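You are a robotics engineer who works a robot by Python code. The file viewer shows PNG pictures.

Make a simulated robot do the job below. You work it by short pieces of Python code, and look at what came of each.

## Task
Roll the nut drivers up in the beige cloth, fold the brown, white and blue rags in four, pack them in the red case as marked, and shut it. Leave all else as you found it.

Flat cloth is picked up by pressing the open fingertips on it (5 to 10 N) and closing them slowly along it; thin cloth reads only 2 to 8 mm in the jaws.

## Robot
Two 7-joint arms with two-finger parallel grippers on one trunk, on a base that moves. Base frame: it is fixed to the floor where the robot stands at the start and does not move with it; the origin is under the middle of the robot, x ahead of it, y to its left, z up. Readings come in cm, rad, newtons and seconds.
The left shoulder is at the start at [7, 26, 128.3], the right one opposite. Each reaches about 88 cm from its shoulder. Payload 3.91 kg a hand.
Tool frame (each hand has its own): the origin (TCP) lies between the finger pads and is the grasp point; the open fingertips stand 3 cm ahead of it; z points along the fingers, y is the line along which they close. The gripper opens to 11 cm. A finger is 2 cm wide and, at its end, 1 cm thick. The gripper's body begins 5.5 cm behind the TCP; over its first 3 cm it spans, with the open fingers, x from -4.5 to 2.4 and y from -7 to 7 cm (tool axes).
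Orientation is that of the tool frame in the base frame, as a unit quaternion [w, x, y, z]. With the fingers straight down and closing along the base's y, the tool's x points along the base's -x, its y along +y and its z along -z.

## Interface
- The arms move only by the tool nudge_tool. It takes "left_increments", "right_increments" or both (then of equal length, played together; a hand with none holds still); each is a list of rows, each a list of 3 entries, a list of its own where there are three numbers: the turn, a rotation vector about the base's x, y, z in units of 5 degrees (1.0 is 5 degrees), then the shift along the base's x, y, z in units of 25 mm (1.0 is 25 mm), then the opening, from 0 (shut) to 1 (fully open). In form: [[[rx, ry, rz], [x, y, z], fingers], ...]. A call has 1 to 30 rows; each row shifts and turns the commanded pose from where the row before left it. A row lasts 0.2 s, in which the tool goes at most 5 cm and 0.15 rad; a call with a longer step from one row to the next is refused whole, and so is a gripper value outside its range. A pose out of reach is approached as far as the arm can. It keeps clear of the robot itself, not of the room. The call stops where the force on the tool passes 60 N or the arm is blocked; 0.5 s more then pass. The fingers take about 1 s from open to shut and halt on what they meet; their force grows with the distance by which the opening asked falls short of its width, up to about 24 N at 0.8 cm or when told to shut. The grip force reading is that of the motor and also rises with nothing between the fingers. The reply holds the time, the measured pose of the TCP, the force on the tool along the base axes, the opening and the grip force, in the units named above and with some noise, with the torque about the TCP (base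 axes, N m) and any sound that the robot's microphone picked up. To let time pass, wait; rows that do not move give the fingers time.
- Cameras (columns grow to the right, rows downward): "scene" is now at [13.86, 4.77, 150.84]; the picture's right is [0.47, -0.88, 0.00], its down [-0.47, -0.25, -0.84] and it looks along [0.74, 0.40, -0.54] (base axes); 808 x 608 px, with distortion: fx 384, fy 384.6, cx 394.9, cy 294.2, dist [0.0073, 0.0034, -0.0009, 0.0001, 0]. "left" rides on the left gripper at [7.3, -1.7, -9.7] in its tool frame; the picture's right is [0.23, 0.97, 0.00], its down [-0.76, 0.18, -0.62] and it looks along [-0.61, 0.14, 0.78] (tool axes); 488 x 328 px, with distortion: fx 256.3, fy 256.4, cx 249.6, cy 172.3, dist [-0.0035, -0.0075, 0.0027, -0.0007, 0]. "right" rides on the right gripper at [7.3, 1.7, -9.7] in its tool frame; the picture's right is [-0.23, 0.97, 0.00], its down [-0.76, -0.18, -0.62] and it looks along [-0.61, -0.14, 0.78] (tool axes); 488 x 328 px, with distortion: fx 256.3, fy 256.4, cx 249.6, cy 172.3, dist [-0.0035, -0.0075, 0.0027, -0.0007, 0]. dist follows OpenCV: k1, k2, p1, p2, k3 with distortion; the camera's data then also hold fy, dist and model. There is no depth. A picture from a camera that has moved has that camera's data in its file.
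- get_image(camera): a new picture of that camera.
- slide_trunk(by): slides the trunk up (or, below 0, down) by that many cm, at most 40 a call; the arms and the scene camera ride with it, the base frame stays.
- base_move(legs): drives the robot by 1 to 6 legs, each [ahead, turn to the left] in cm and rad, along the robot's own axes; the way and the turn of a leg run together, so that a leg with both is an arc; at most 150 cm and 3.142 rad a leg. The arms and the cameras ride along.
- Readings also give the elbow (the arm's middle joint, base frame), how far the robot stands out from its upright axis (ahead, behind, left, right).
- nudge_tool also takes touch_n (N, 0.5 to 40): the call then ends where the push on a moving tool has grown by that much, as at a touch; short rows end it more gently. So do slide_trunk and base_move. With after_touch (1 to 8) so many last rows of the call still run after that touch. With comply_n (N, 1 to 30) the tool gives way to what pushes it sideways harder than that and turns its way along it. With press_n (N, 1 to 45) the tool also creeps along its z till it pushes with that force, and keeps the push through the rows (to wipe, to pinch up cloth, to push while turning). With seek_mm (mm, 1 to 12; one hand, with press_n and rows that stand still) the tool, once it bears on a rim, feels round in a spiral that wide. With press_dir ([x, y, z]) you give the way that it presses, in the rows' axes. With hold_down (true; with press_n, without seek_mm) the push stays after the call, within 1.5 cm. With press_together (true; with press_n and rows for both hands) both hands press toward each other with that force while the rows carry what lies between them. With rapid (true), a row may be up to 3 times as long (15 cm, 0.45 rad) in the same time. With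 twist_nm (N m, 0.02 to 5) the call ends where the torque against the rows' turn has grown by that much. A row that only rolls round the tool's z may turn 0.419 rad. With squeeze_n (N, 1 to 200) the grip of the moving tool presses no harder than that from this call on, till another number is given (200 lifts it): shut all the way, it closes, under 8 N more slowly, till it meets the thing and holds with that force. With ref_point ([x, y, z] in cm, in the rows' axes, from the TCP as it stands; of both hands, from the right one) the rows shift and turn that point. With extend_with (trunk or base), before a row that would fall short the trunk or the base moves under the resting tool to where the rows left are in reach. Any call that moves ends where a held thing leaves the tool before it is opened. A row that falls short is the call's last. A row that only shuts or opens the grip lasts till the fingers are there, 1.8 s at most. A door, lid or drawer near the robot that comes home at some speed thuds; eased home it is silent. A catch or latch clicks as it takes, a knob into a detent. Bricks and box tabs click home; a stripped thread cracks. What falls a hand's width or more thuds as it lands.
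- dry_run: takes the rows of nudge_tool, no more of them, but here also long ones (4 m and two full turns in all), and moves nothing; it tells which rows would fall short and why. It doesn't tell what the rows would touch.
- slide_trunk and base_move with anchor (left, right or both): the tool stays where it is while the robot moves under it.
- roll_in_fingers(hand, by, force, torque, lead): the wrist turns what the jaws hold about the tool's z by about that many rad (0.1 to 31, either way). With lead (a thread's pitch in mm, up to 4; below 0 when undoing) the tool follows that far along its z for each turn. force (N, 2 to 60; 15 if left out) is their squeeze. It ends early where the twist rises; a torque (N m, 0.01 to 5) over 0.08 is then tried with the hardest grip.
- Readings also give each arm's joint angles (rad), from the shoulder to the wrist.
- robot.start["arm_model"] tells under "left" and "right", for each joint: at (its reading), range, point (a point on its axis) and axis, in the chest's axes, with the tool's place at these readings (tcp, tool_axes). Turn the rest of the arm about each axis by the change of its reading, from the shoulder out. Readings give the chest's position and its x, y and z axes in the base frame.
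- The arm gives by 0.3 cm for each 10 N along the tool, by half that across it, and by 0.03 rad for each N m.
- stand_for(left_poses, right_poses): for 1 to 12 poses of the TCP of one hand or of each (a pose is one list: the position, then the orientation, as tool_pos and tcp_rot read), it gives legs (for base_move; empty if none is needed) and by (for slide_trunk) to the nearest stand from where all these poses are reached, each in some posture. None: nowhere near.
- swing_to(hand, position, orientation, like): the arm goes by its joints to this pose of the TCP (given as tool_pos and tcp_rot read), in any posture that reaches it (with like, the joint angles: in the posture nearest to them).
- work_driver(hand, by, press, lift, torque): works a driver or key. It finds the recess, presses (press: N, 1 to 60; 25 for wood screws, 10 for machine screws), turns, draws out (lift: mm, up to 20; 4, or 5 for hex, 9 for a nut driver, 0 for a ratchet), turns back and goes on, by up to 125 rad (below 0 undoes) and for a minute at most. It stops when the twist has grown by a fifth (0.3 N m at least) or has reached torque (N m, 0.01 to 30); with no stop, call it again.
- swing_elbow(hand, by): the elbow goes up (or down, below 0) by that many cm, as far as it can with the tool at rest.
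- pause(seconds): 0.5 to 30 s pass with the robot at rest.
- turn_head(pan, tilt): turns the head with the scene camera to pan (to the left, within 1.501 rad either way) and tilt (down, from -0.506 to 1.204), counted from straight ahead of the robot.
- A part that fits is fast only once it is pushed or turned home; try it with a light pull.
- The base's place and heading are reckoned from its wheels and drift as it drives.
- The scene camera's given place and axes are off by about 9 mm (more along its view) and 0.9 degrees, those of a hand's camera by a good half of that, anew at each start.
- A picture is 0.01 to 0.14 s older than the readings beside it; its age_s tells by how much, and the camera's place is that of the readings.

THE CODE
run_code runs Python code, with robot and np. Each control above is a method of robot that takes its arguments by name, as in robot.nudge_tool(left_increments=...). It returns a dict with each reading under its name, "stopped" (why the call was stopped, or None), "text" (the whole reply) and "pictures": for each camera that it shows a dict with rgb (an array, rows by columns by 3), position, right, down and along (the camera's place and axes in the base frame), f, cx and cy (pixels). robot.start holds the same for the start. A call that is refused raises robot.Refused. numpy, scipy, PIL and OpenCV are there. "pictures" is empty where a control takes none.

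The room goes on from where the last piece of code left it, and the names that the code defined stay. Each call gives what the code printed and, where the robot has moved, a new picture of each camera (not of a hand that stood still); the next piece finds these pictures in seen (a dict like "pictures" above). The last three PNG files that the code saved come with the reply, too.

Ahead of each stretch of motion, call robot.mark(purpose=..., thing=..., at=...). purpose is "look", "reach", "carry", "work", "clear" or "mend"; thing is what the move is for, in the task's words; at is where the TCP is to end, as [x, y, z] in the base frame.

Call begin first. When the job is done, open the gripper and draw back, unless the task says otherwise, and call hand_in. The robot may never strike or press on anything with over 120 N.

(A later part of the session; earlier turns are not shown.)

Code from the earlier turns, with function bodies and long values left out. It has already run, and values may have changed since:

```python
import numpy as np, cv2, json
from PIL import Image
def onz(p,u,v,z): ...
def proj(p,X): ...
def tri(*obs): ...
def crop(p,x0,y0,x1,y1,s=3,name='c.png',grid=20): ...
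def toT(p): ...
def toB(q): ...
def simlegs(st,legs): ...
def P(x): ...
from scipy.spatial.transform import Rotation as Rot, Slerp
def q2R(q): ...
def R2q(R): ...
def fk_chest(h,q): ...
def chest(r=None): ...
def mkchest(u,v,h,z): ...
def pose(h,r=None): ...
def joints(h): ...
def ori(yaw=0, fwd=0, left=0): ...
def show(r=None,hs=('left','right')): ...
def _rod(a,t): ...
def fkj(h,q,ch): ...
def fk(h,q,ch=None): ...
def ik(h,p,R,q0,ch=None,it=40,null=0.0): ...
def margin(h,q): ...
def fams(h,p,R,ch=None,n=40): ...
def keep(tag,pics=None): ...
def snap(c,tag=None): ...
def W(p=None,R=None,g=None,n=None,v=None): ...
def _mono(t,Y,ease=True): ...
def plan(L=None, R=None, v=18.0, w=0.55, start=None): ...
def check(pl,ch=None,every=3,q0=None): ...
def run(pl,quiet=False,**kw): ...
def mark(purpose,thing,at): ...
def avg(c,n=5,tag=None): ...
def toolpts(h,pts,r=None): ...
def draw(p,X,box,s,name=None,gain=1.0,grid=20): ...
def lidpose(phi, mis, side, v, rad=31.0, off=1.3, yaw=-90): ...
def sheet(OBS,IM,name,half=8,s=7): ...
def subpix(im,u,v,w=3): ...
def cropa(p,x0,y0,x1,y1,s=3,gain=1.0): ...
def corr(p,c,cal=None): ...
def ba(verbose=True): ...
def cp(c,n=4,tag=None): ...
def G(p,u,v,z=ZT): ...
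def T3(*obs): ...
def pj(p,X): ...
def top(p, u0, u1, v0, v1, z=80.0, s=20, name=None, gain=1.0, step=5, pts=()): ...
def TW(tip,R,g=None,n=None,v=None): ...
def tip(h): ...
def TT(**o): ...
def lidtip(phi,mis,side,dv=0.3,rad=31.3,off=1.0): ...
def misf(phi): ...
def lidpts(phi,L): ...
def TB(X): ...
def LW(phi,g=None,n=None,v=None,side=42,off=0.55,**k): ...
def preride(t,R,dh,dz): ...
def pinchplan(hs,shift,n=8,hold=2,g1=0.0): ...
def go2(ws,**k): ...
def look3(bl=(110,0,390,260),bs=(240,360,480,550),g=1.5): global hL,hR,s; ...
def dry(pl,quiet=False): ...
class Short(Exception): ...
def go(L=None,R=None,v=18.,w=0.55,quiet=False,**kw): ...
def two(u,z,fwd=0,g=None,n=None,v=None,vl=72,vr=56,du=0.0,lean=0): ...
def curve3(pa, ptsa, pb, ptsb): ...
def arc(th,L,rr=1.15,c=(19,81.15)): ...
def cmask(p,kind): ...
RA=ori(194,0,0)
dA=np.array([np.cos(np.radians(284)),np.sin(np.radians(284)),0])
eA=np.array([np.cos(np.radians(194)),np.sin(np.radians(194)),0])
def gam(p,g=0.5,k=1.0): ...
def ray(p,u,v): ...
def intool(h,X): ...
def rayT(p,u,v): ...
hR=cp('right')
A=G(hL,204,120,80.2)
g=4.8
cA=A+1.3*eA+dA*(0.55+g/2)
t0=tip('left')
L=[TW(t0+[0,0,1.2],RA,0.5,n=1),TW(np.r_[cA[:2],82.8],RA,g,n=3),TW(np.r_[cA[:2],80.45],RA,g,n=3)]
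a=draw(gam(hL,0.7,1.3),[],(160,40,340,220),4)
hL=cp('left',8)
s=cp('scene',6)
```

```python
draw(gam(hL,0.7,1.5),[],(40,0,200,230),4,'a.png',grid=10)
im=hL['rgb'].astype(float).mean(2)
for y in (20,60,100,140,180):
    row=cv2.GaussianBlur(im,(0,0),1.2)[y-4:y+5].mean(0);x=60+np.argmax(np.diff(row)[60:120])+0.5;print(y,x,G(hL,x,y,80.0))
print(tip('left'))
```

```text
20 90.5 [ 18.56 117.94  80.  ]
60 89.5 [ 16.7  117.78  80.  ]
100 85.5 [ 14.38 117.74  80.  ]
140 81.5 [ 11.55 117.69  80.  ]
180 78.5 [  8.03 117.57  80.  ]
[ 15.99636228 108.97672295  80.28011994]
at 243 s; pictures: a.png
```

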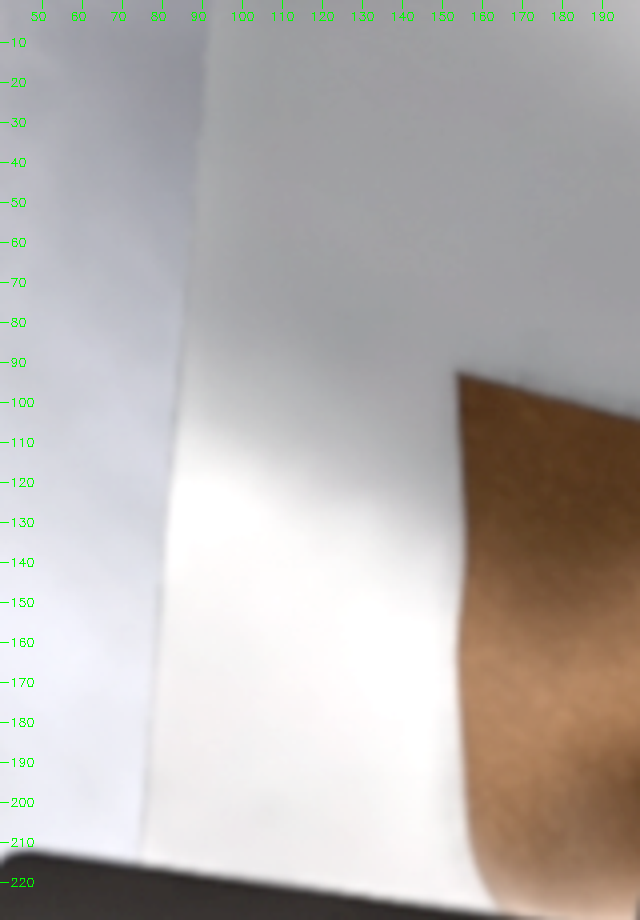

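```python
def oril(yaw,lean,fwd=0):
    # hand at this yaw, leaning along its own closing line (lean>0: fingers point to the tool's -y side)
    return Rot.from_rotvec([0,0,np.radians(yaw-180)]).as_matrix()@ori(180,fwd,lean)
t0=tip('left');mark('mend','brown rag',[18,116,83.2])
r=go([TW([t0[0]+2,116.0,80.13],RA,0,v=7)],None)
hL=cp('left');a=draw(gam(hL,0.7,1.5),[],(100,20,340,240),4,grid=10)
RA2=oril(194,-50);print(RA2.round(2))
mark('reach','brown rag',[17.3,125,83])
L=[TW([18,116.3,83],RA,1.0,n=2),TW([17.6,120.5,85],oril(194,-22),3.5),TW([17.0,123.0,81.5],RA2,4.5)]
r=go(L,None,v=12,w=0.6)
hL=cp('left');s=cp('scene');Image.fromarray(np.hstack([a,draw(gam(hL,0.7,1.3),[],(130,20,370,240),4,grid=10)])).save('b.png')
draw(s,[],(130,420,400,608),5,'a.png',1.6,10)
```

```text
t 244.8 stopped None base [-17.8  92.3] -0.052 chest z 127.93
left [ 17.98 115.79  83.28] z [-0. -0. -1.] y [ 0.24 -0.97  0.  ] F [-0.  -1.8  8.2] open 0.0 gf 15.7 q [ 1.33  0.66 -2.04  2.17 -1.14 -0.49  0.16] elb [ 22. 137. 119.]
["left joints allow a turn about the tool's z of: [3.142, -2.793]"]
[[ 0.97  0.16  0.19]
 [ 0.24 -0.62 -0.74]
 [ 0.    0.77 -0.64]]
t 247.9 stopped None base [-17.8  92.3] -0.052 chest z 127.93
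left [ 16.51 125.36  83.03] z [ 0.19 -0.74 -0.64] y [ 0.15 -0.62  0.77] F [-0.3 -1.  -0.3] open 4.6 gf 0.0 q [ 0.92  1.34 -1.96  1.91 -0.08  0.28 -0.94] elb [  1. 154. 120.]
["left joints allow a turn about the tool's z of: [2.094, -3.84]"]
at 248 s; pictures: scene, left, b.png, a.png
```

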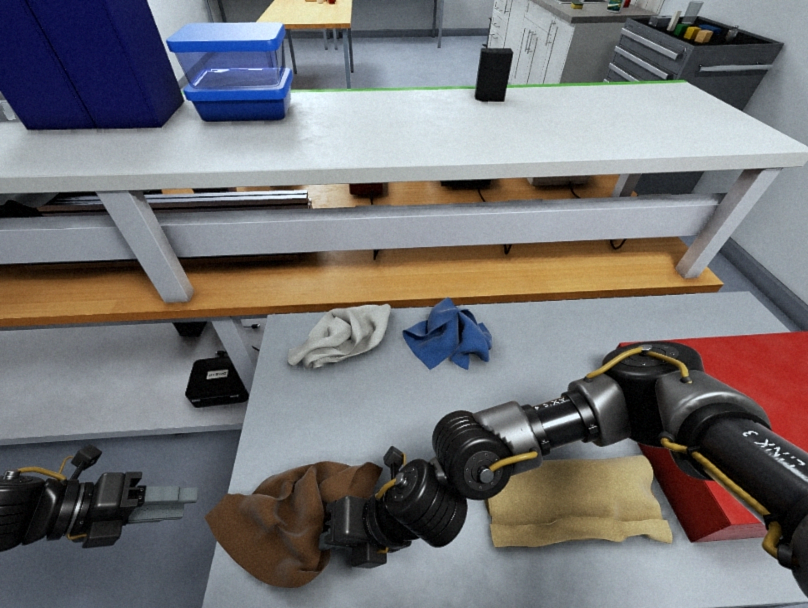

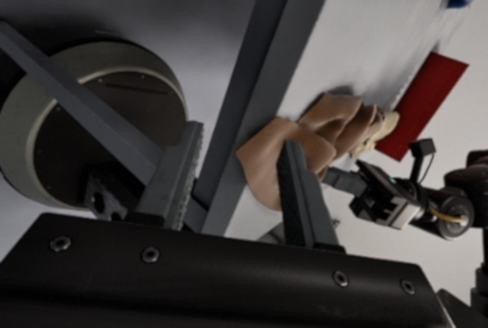

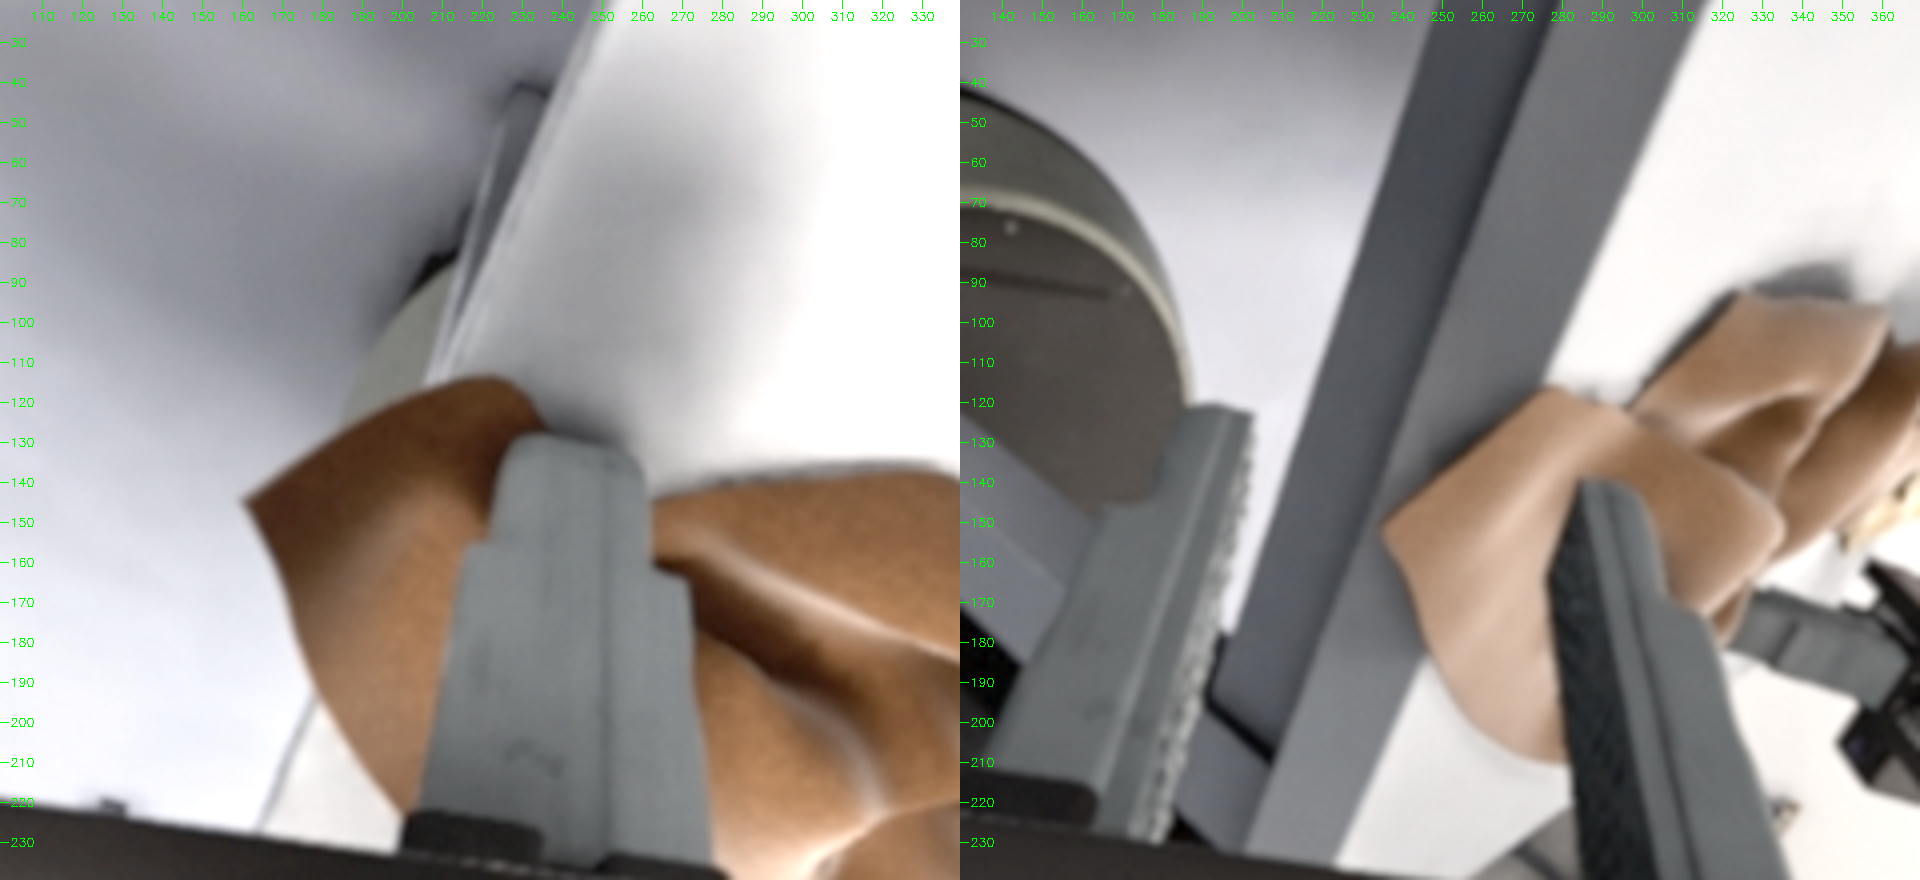

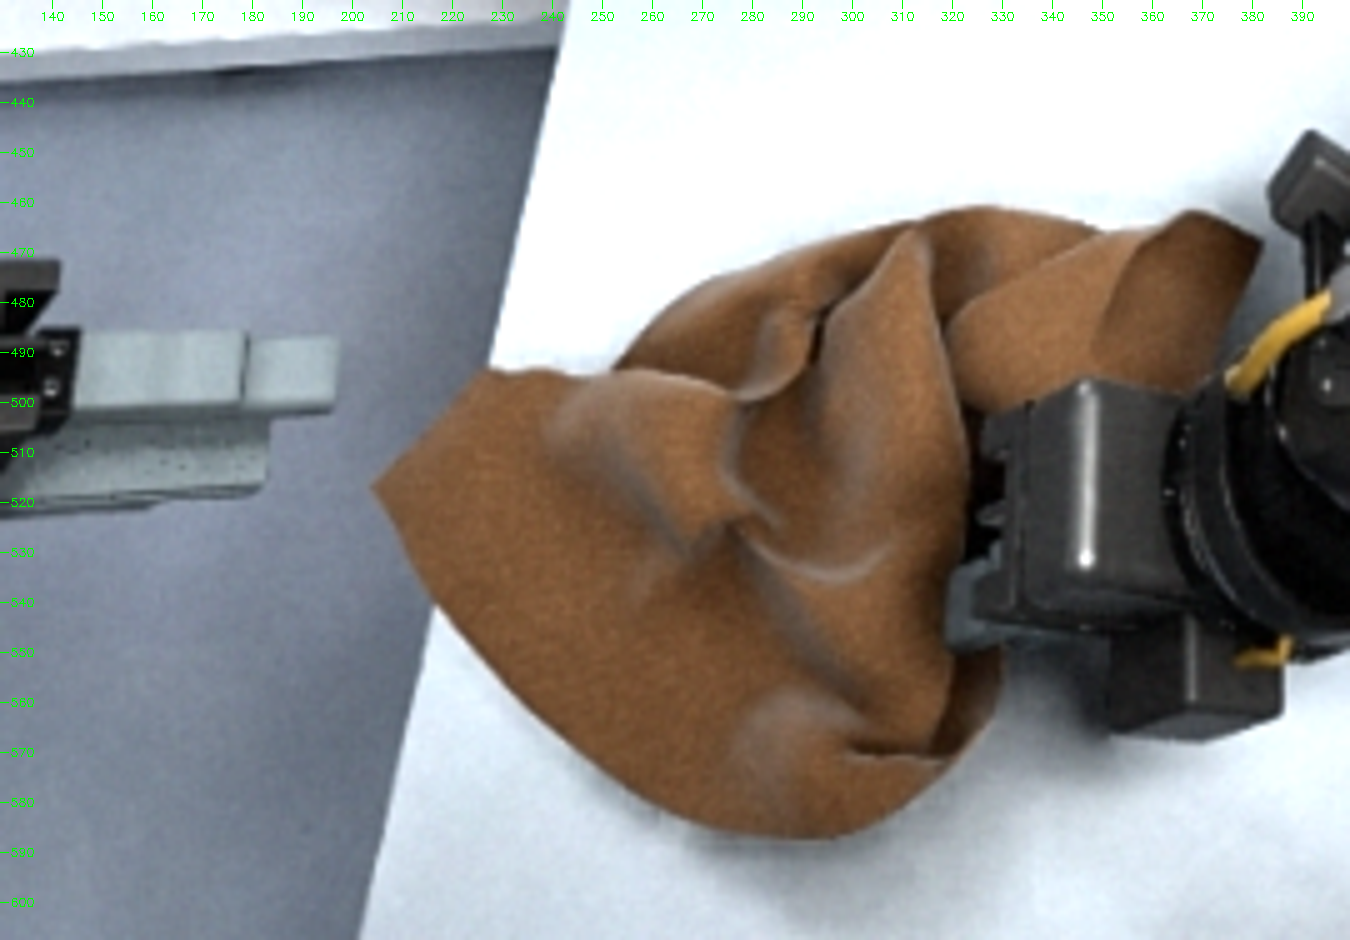

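```python
print(T3((s,204.3,517),(hL,235,151)),T3((s,227,493.5),(hL,277,116)),T3((s,217,541),(hL,247,185)))
print(G(s,235,561,80.3),G(s,260,581,80.3),tip('right'))
```

```text
(array([ 15.37, 120.92,  79.43]), [0.01, 0.01]) (array([ 18.45, 118.04,  79.98]), [0.03, 0.03]) (array([ 11.88, 117.81,  79.92]), [0.04, 0.04])
[  9.1  114.37  80.3 ] [  6.55 110.27  80.3 ] [ 10.59453515 101.39202964  80.73758096]
at 248 s; pictures: none, as the robot has not moved
```

```python
RA3=oril(215,-50)
mark('reach','brown rag',np.array([15.6,119.0,79.9])-3*RA3[:,2])
L=[TW([14.9,121.3,80.0],oril(210,-50),4.2),TW([15.55,119.15,79.85],RA3,2.4,n=3),TW([15.6,119.05,79.9],RA3,0,n=3),W(n=2)]
r=go(L,None,v=8,w=0.5)
hL=cp('left');draw(gam(hL,0.7,1.3),[],(130,20,370,240),4,'b.png',grid=10)
# plan the lift
def hang(u,z,vl,vr,fwd=0,g=None,n=None,v=None,du=0): return TW([u+du,vl,z],ori(270,fwd,0),g,n,v),TW([u-du,vr,z],ori(-270,fwd,0),g,n,v)
ws=[(TW([15.8,119.3,83],oril(222,-44)),TW([10.8,100.5,83.5],oril(-188,36))),
    (TW([18,115.5,95],oril(248,-22)),TW([14.5,94,95],oril(-228,18))),
    hang(22,110,110,86)]
pl=plan([w[0] for w in ws],[w[1] for w in ws],v=14,w=0.5);check(pl);dry(pl)
tl=pl['left']['P']+3*pl['left']['R'].as_matrix()[:,:,2];tr=pl['right']['P']+3*pl['right']['R'].as_matrix()[:,:,2];print(np.linalg.norm(tl-tr,axis=1).round(1))
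```

```text
t 251.4 stopped None base [-17.8  92.3] -0.052 chest z 127.93
left [ 14.26 120.98  81.85] z [ 0.44 -0.62 -0.65] y [ 0.37 -0.53  0.76] F [-0.5 -0.7 -0.3] open 0.2 gf 23.8 q [ 0.71  1.28 -2.03  2.1   0.37 -0.14 -0.86] elb [  0. 153. 117.]
["left joints allow a turn about the tool's z of: [2.094, -3.84]"]
left rows 18 worst (np.float64(7.02), 10) min margin 0.04 q end [ 2.31  0.47 -2.12  2.37 -0.99  0.34  1.86] elbow [ -2. 127. 117.] [ 22. 154. 154.]
right rows 18 worst (np.float64(0.0), 18) min margin 0.19 q end [ 2.13  0.11 -1.84  2.08 -1.11  0.39  1.94] elbow [ 18.  59. 106.] [ 25.  75. 147.]
DRY(x1): ['left hand would fall short: row 6, 7, 8, 9, 10, 11, 12, 13, 14, 15, 16, 17, 18 (row 6: joint 4 at its end (1 is at the shoulder); short by 0.6 cm and 0.017 rad; another posture of the arm reaches the last pose; with extend_with the robot looks for a place from which the rows are in reach)']
[18.4 18.9 19.5 19.9 20.3 20.6 20.8 21.  21.2 21.5 21.8 22.  22.3 22.7
 23.  23.3 23.6 23.8 24. ]
at 251 s; pictures: scene, left, b.png
```

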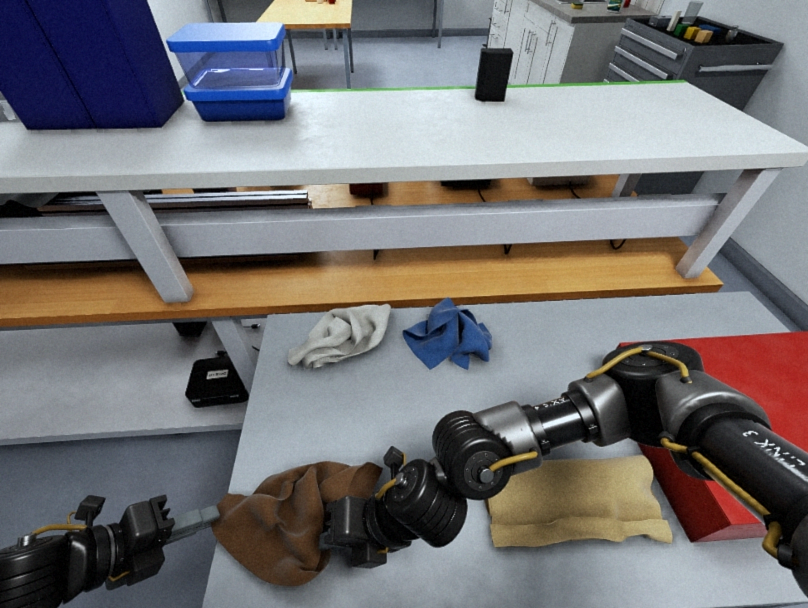

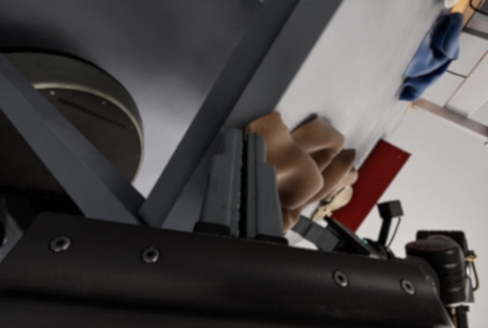

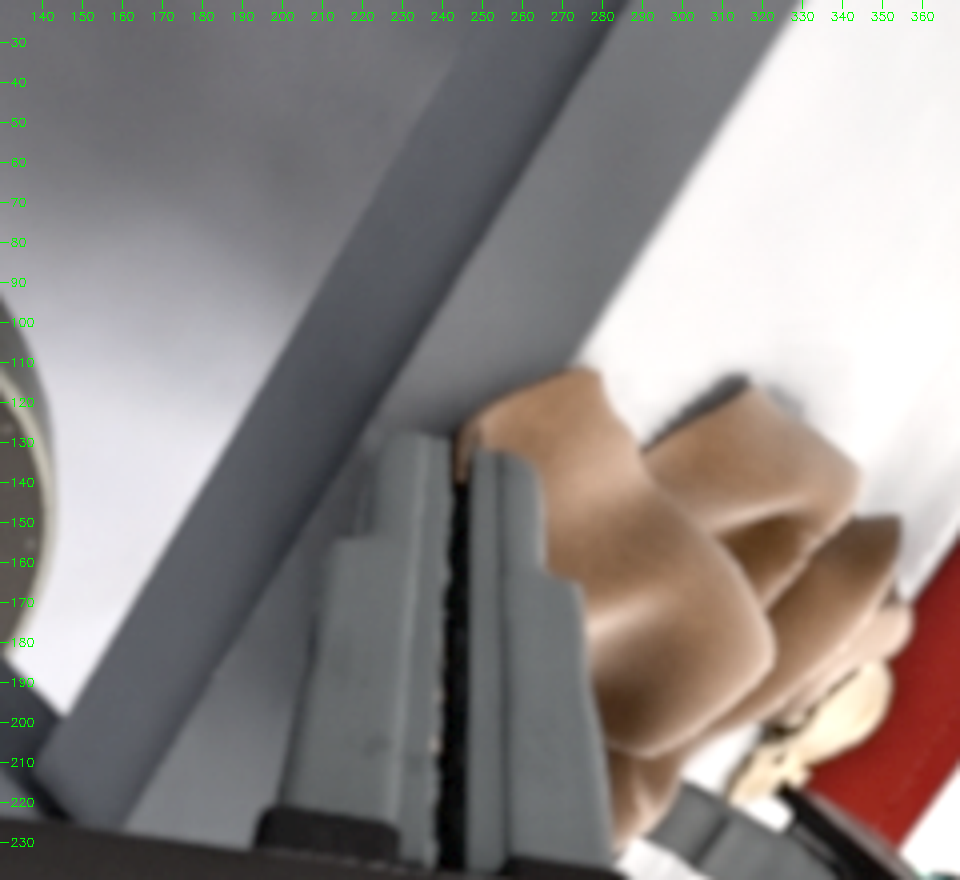

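```python
def gap(pl):
    tl=pl['left']['P']+3*pl['left']['R'].as_matrix()[:,:,2];tr=pl['right']['P']+3*pl['right']['R'].as_matrix()[:,:,2];return np.linalg.norm(tl-tr,axis=1).round(1)
ws=[(TW([17.5,119,83],ori(215,14,-40)),TW([11.5,100.5,83.5],oril(-188,36))),
    (TW([22,115.5,95],ori(245,0,-22)),TW([18,94,95],ori(-228,0,16))),
    hang(24,110,110,86)]
pl=plan([w[0] for w in ws],[w[1] for w in ws],v=14,w=0.5);check(pl);dry(pl);print(gap(pl))
print(Rot.from_matrix(ori(215,14,-40)@pose('left')[1].T).as_rotvec(degrees=True))
```

```text
left rows 19 worst (np.float64(0.0), 19) min margin 0.14 q end [ 2.14  0.54 -1.9   2.29 -1.23  0.35  1.79] elbow [ -0. 133. 117.] [ 21. 153. 145.]
right rows 19 worst (np.float64(0.0), 19) min margin 0.32 q end [ 2.11  0.11 -1.85  2.01 -1.15  0.4   1.86] elbow [ 18.  59. 105.] [ 26.  65. 147.]
DRY(x1): ['every row is in reach']
[18.4 18.6 19.  19.5 20.  20.4 20.7 21.  21.2 21.4 21.6 21.9 22.1 22.4
 22.7 22.9 23.2 23.5 23.7 24. ]
[ 1.41127055 13.36550547 -4.9394909 ]
at 251 s; pictures: scene
```

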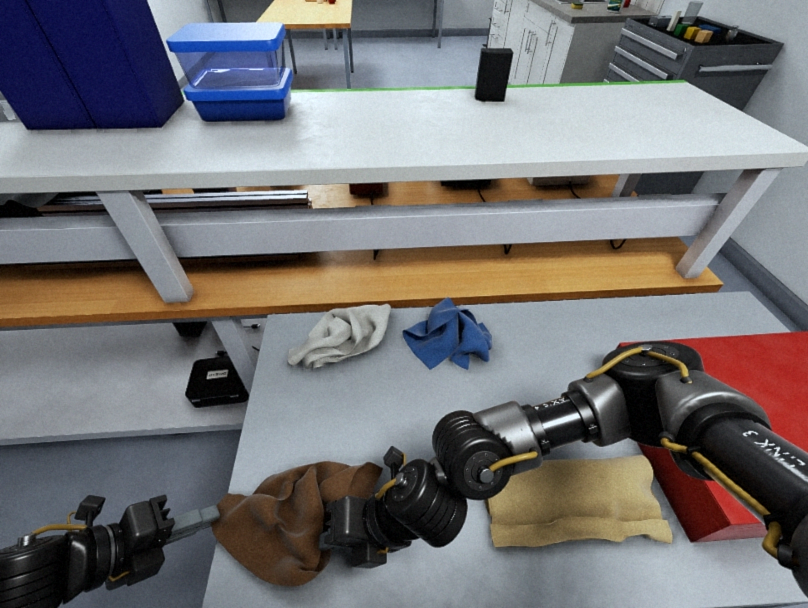

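```python
ws[2]=hang(22,110,110,86)
mark('work','brown rag',[22,110,113])
r=go2(ws,v=14,w=0.5)
hL=cp('left');hR=cp('right');s=cp('scene')
draw(s,[],(200,280,520,560),4,'a.png',1.6,20)
Image.fromarray(np.hstack([draw(gam(hL,0.7,1.3),[],(100,0,400,260),3),draw(gam(hR,0.7,1.3),[],(100,0,400,260),3)])).save('b.png')
```

```text
t 255.7 stopped None base [-17.8  92.3] -0.052 chest z 127.91
left [ 22.09 109.94 113.  ] z [ 0. -0. -1.] y [1. 0. 0.] F [ 0.2 -0.4  0. ] open 0.2 gf 23.2 q [ 2.14  0.54 -1.86  2.37 -1.23  0.35  1.87] elb [ 21. 133. 146.]
right [ 22.15  86.05 112.82] z [-0.  0. -1.] y [-1.  0.  0.] F [ 0.2  0.6 -0.1] open 0.2 gf 18.9 q [ 2.07  0.12 -1.76  2.07 -1.22  0.37  1.92] elb [ 22.  63. 146.]
["left joints allow a turn about the tool's z of: [4.887, -1.047]", "right joints allow a turn about the tool's z of: [1.047, -4.887]"]
at 256 s; pictures: scene, right, left, a.png, b.png
```

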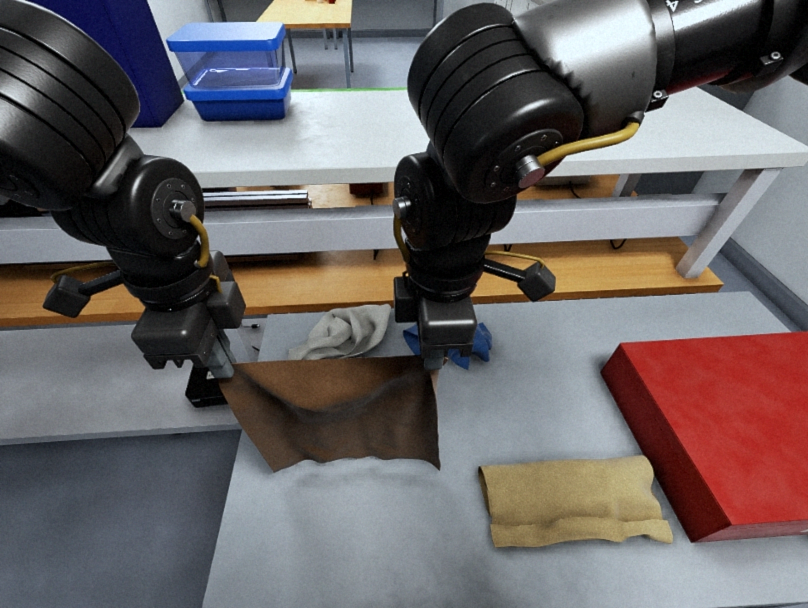

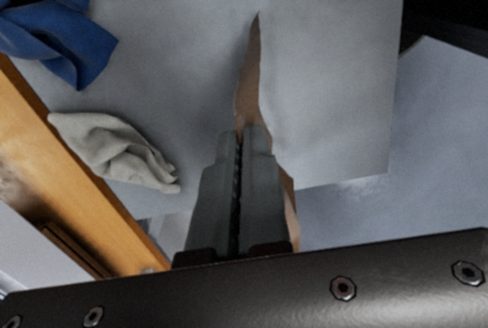

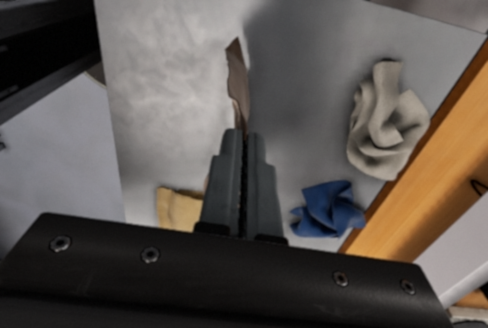

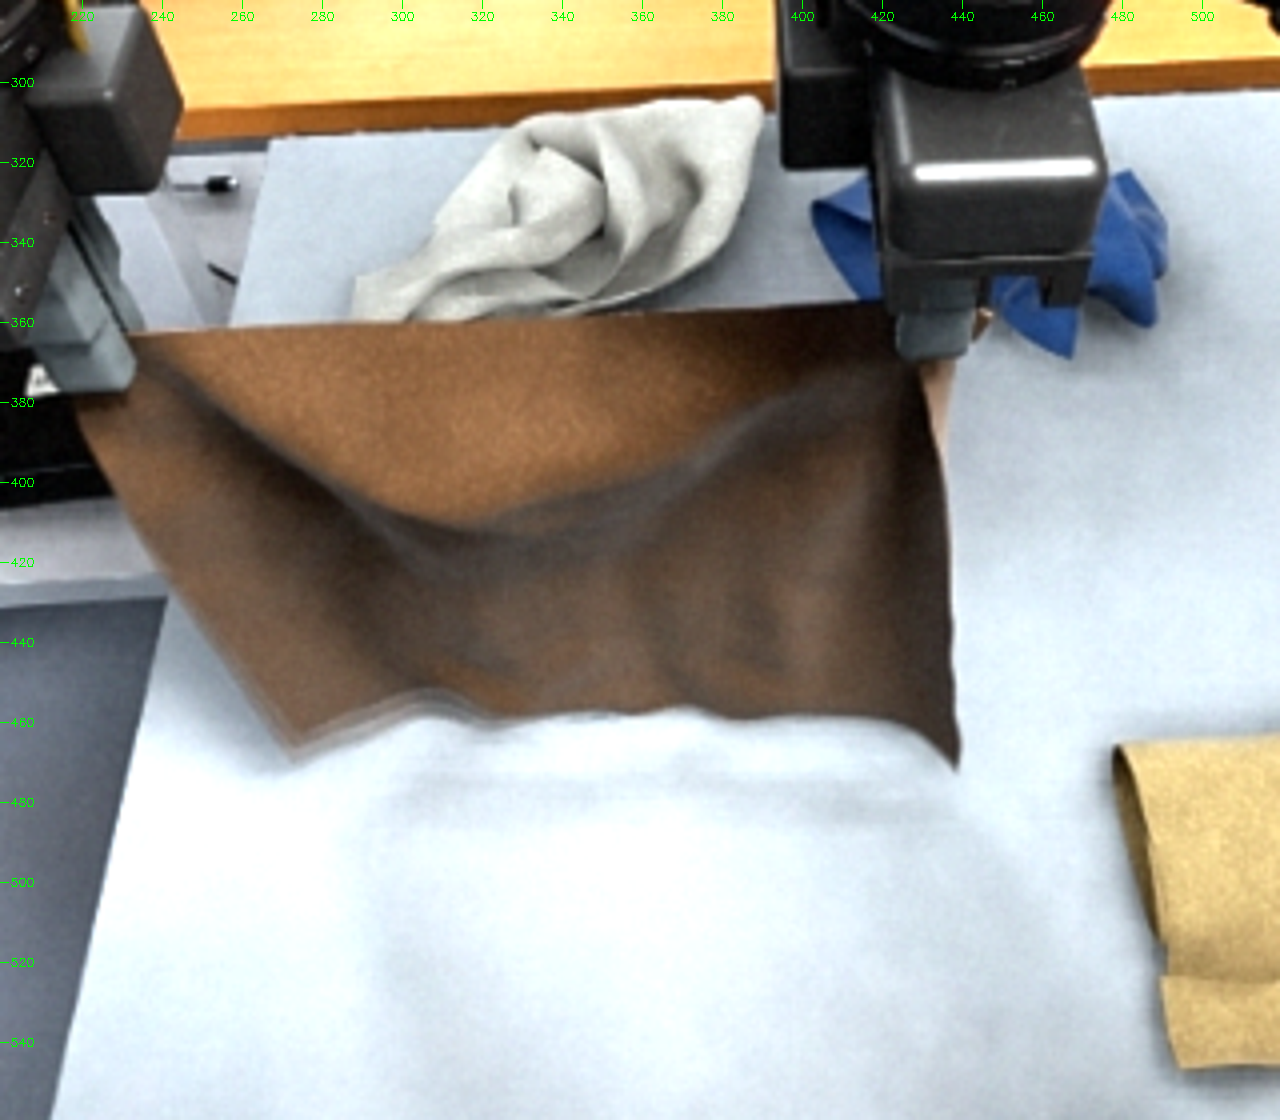

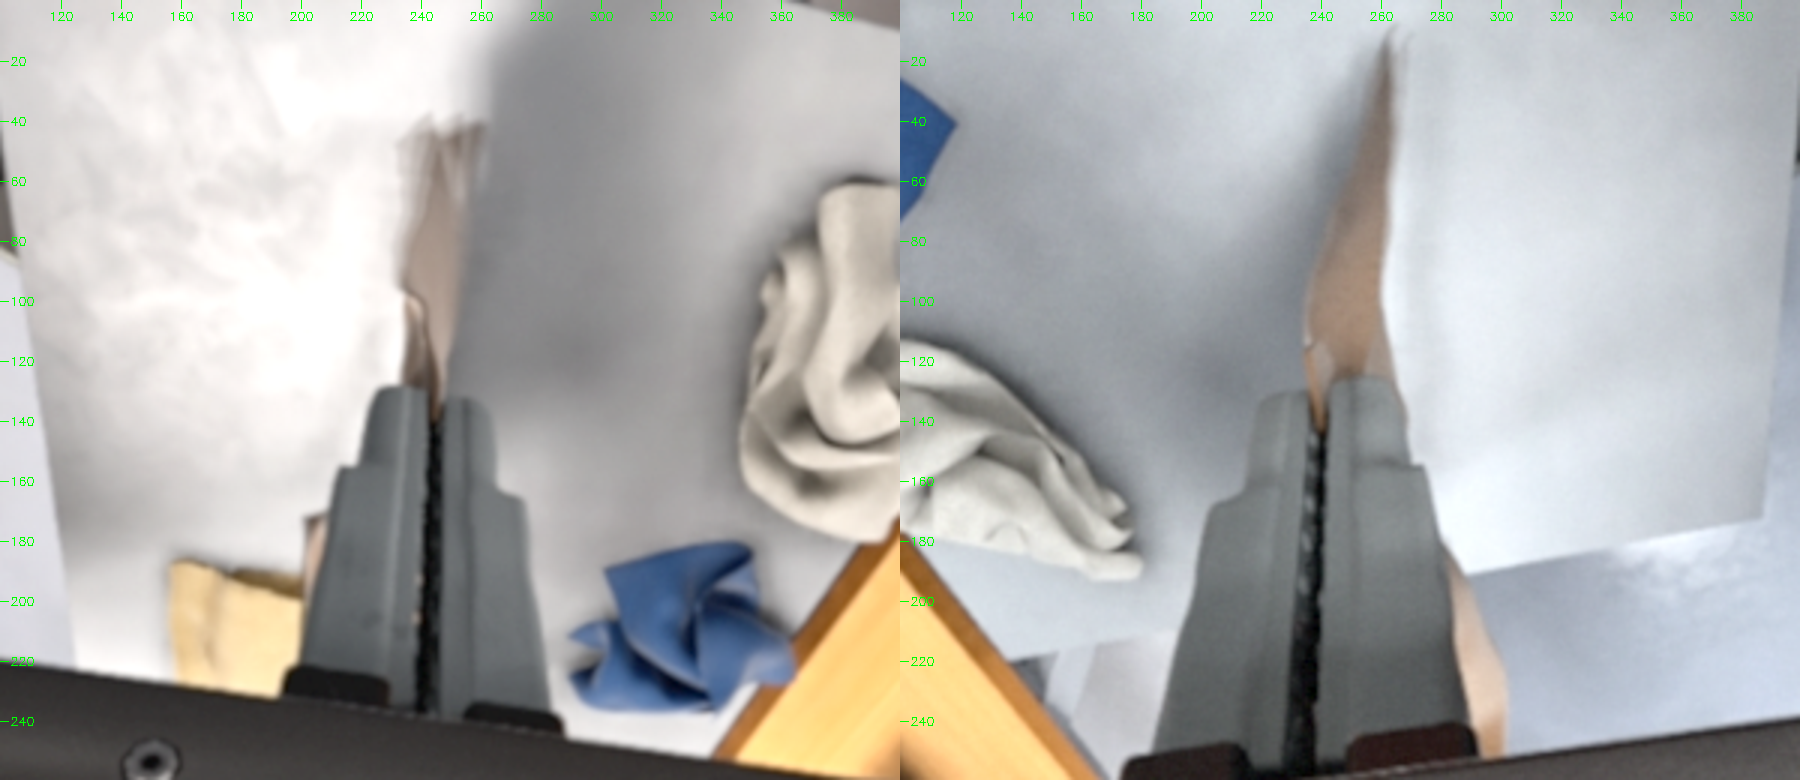

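```python
import time
time.sleep(2)
hL=cp('left',3);hR=cp('right',3);s=cp('scene',3)
draw(s,[],(200,330,470,490),5,'a.png',1.8,10)
Image.fromarray(np.hstack([draw(gam(hL,0.7,1.3),[],(180,0,320,240),4,grid=10),draw(gam(hR,0.7,1.3),[],(180,0,320,240),4,grid=10)])).save('b.png')
```

```text
at 259 s; pictures: a.png, b.png
```

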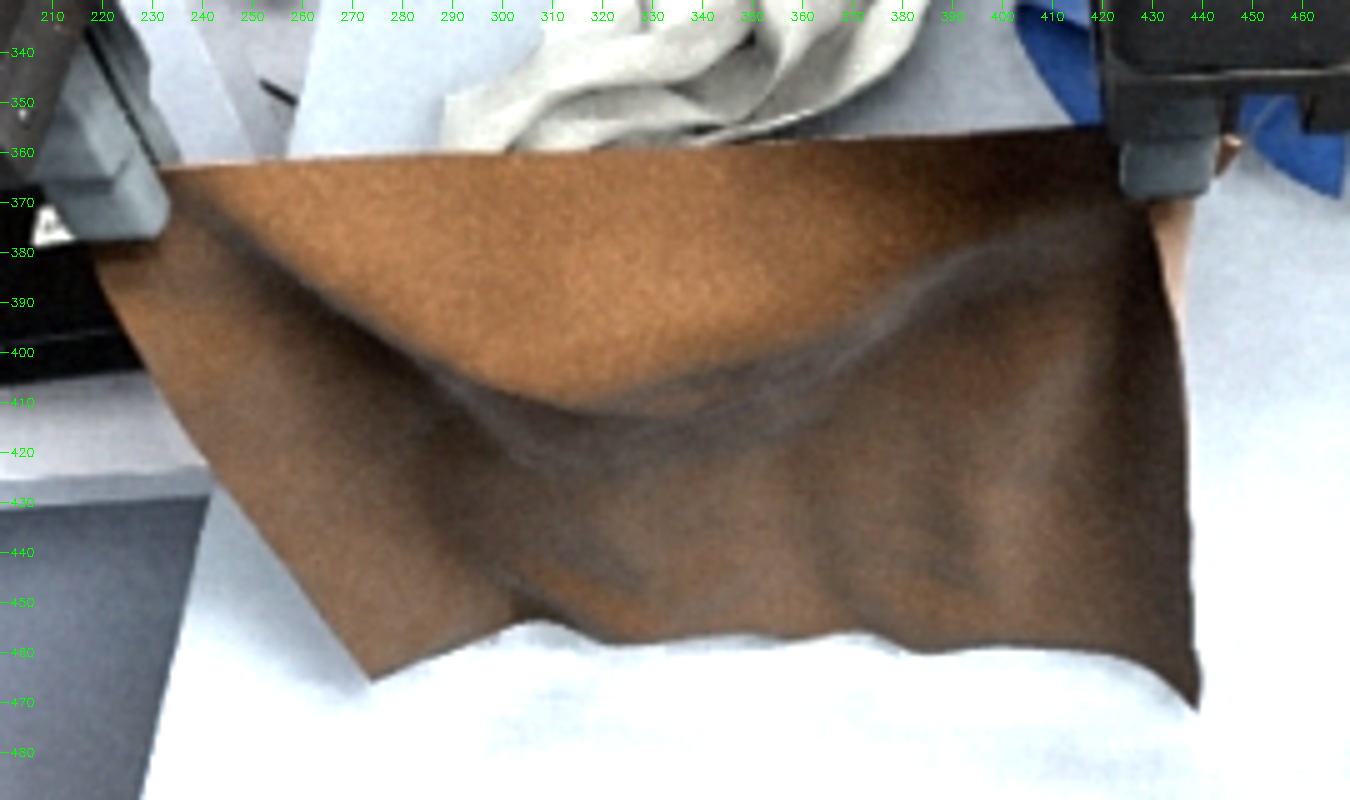

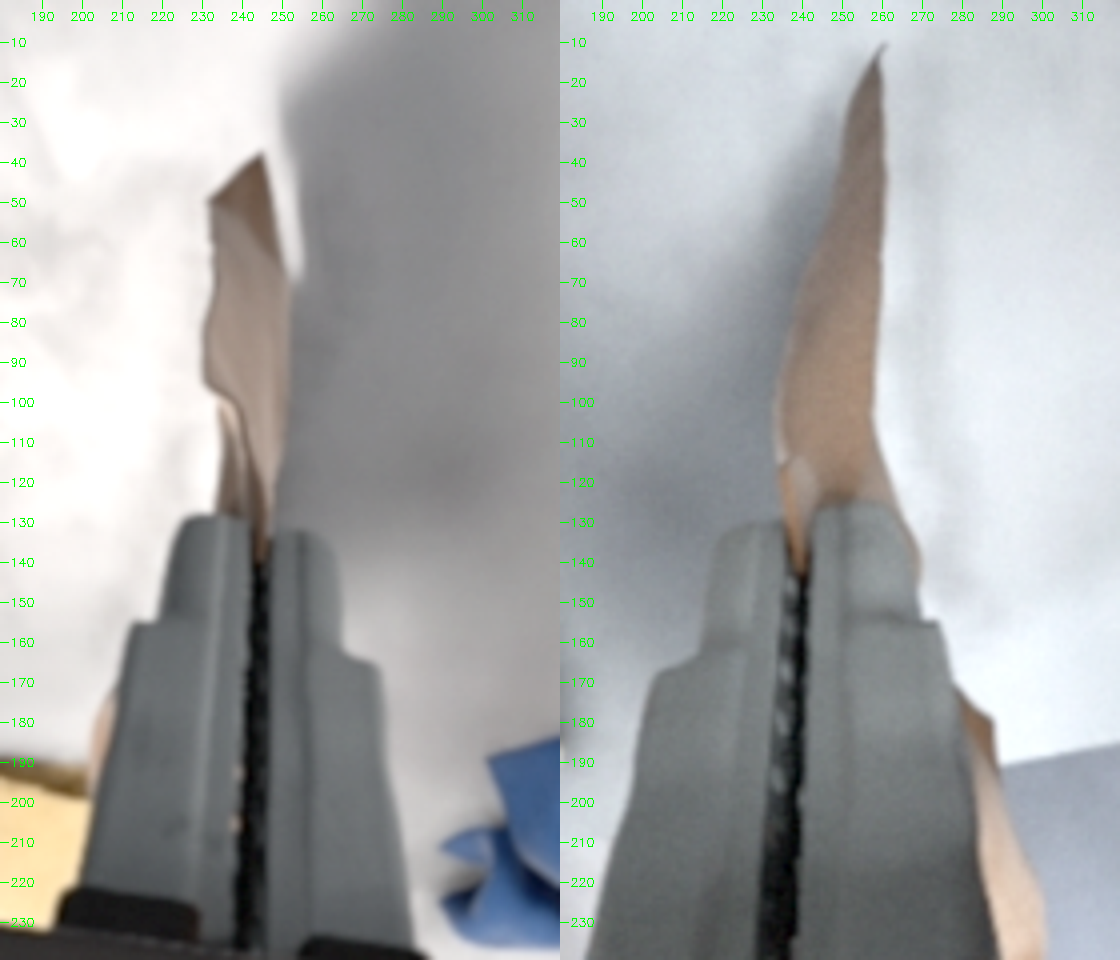

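```python
print(T3((s,274,466),(hL,245,38)),T3((s,439,472),(hR,261,10)))
def onu(p,x,y,u):
    a,d=rayT(p,x,y);t=(u-a[0])/d[0];return (a+d*t).round(2)
print([onu(s,*px,22.1) for px in [(232,363.5),(330,359.5),(420,355),(447,358),(218,380)]],tip('left'),tip('right'))
```

```text
(array([ 21.61, 110.41,  82.38]), [0.06, 0.06]) (array([19.43, 83.31, 82.01]), [0.03, 0.03])
[array([ 22.1 , 108.87, 110.99]), array([ 22.1 ,  97.87, 111.09]), array([ 22.1 ,  87.59, 111.24]), array([ 22.1 ,  84.33, 110.37]), array([ 22.1 , 111.5 , 107.78])] [ 22.08912711 109.93679151 110.000006  ] [ 22.14057628  86.05624182 109.82001201]
at 259 s; pictures: none, as the robot has not moved
```

```python
mark('work','brown rag',[38.5,110,96.3])
r=go2([hang(23.2,107.3,110,86),hang(31,100.3,110,86),hang(38.5,93.4,110,86)],v=10,w=0.5)
hL=cp('left',3);hR=cp('right',3);s=cp('scene',3)
top(s,12,45,75,120,80.3,24,'a.png',1.5)
Image.fromarray(np.hstack([draw(gam(hL,0.7,1.3),[],(0,0,488,260),2),draw(gam(hR,0.7,1.3),[],(0,0,488,260),2)])).save('b.png')
```

```text
t 261.8 stopped None base [-17.8  92.3] -0.052 chest z 127.97
left [ 38.47 110.06  96.4 ] z [ 0. -0. -1.] y [ 1. -0.  0.] F [ 0.4 -0.2 -0.2] open 0.2 gf 23.3 q [ 1.74  0.4  -2.08  1.62 -1.13  0.13  1.26] elb [ 27. 128. 133.]
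right [38.43 86.01 96.41] z [ 0. -0. -1.] y [-1. -0. -0.] F [ 0.   0.3 -0.1] open 0.2 gf 19.8 q [ 1.73 -0.04 -2.1   1.33 -1.09  0.28  1.34] elb [ 26.  68. 132.]
["left joints allow a turn about the tool's z of: [4.363, -1.745]", "right joints allow a turn about the tool's z of: [1.745, -4.538]"]
at 262 s; pictures: scene, right, left, a.png, b.png
```

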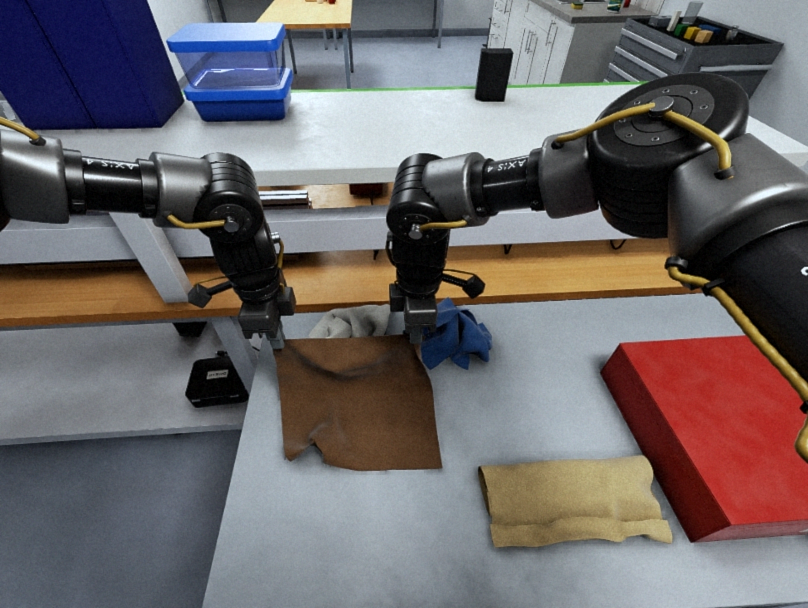

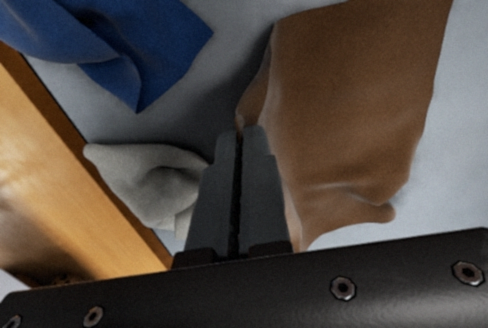

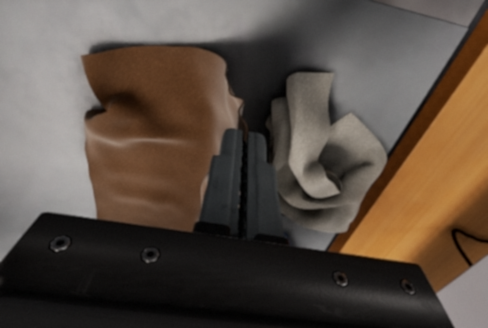

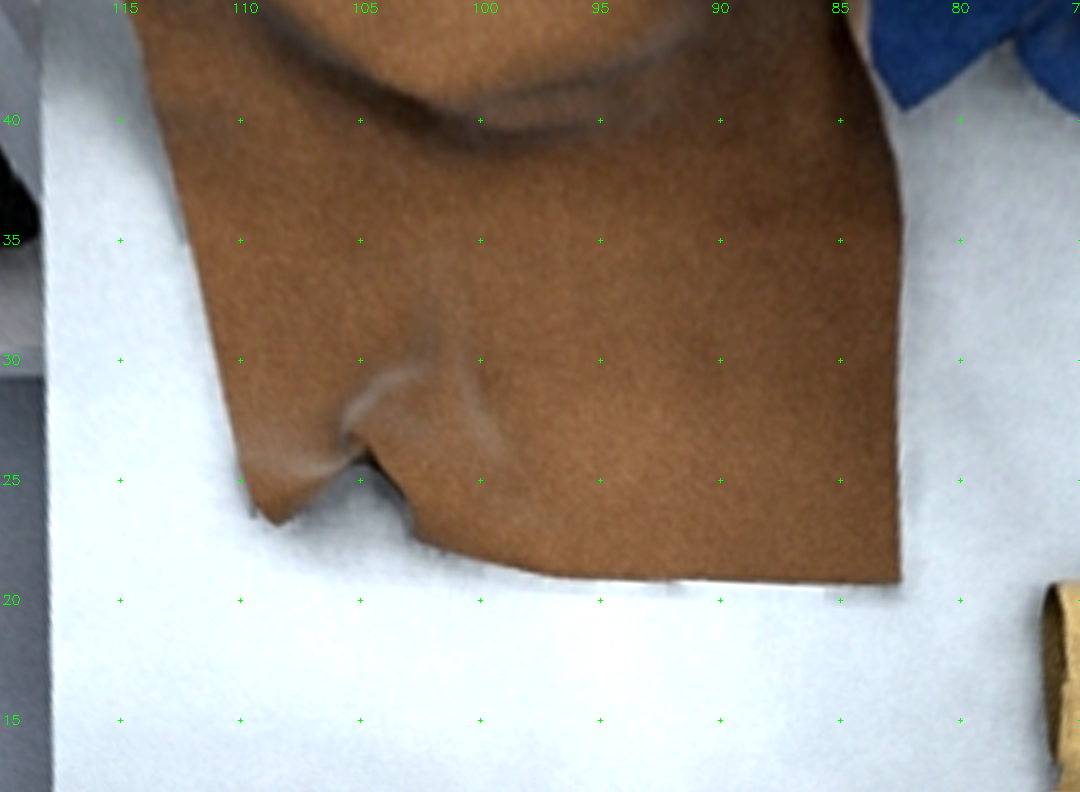

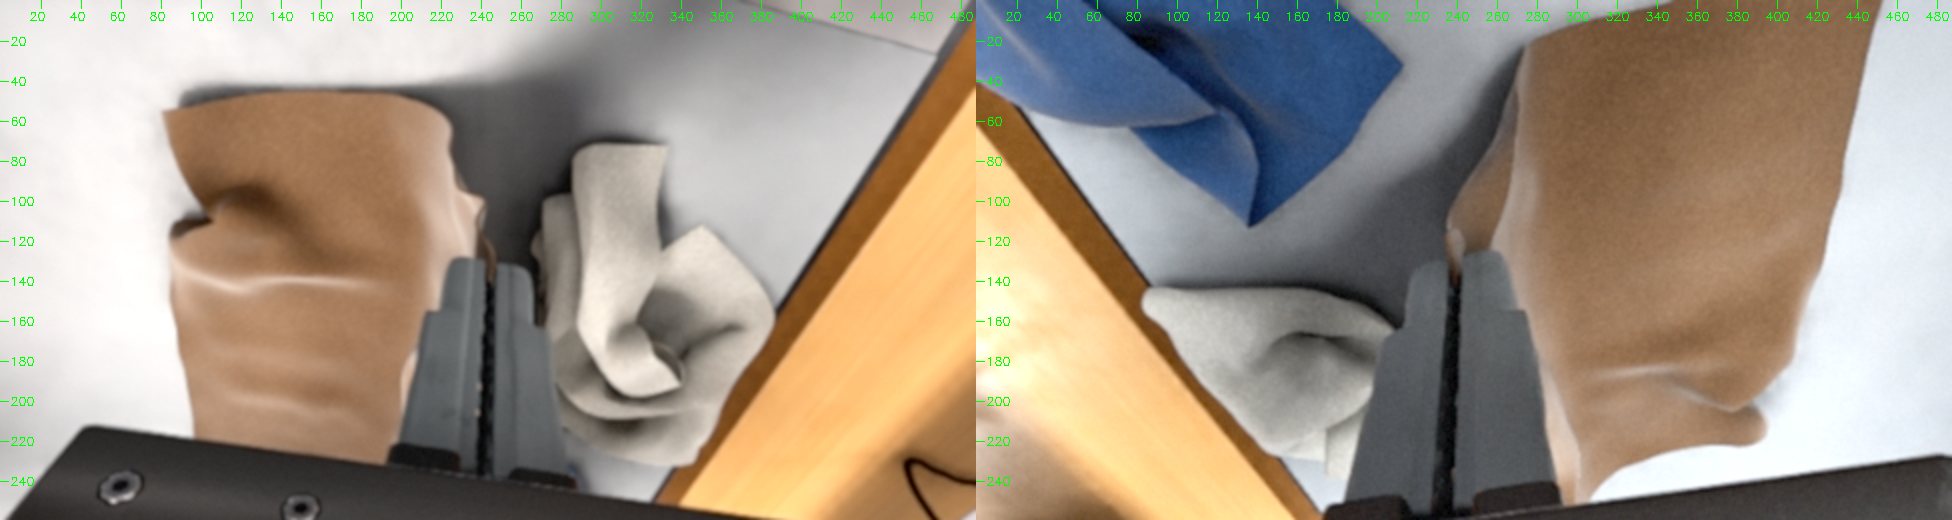

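```python
mark('mend','brown rag',[40,110,96.5])
ws=[hang(29,103,110,86),hang(21,108.8,110,86),hang(21.5,107.6,110,86,n=3),hang(24,106,110,86,n=2),hang(30,104.3,110,86,v=12),hang(40,93.8,110,86,v=11)]
r=go2(ws,v=13,w=0.5)
hL=cp('left',3);hR=cp('right',3);s=cp('scene',3)
top(s,12,45,75,120,80.3,24,'a.png',1.5)
Image.fromarray(np.hstack([draw(gam(hL,0.7,1.3),[],(0,0,488,260),2),draw(gam(hR,0.7,1.3),[],(0,0,488,260),2)])).save('b.png')
```

```text
t 267.5 stopped None base [-17.8  92.3] -0.052 chest z 127.92
left [ 40.01 110.    96.74] z [ 0. -0. -1.] y [ 1. -0.  0.] F [ 0.5 -0.2 -0.2] open 0.2 gf 23.6 q [ 1.75  0.38 -2.09  1.55 -1.12  0.18  1.22] elb [ 27. 128. 133.]
right [40.03 85.99 96.76] z [-0. -0. -1.] y [-1. -0.  0.] F [0.  0.5 0.2] open 0.2 gf 18.9 q [ 1.73 -0.06 -2.12  1.24 -1.09  0.33  1.28] elb [ 26.  69. 132.]
["left joints allow a turn about the tool's z of: [4.363, -1.92]", "right joints allow a turn about the tool's z of: [1.92, -4.538]"]
at 268 s; pictures: scene, right, left, a.png, b.png
```

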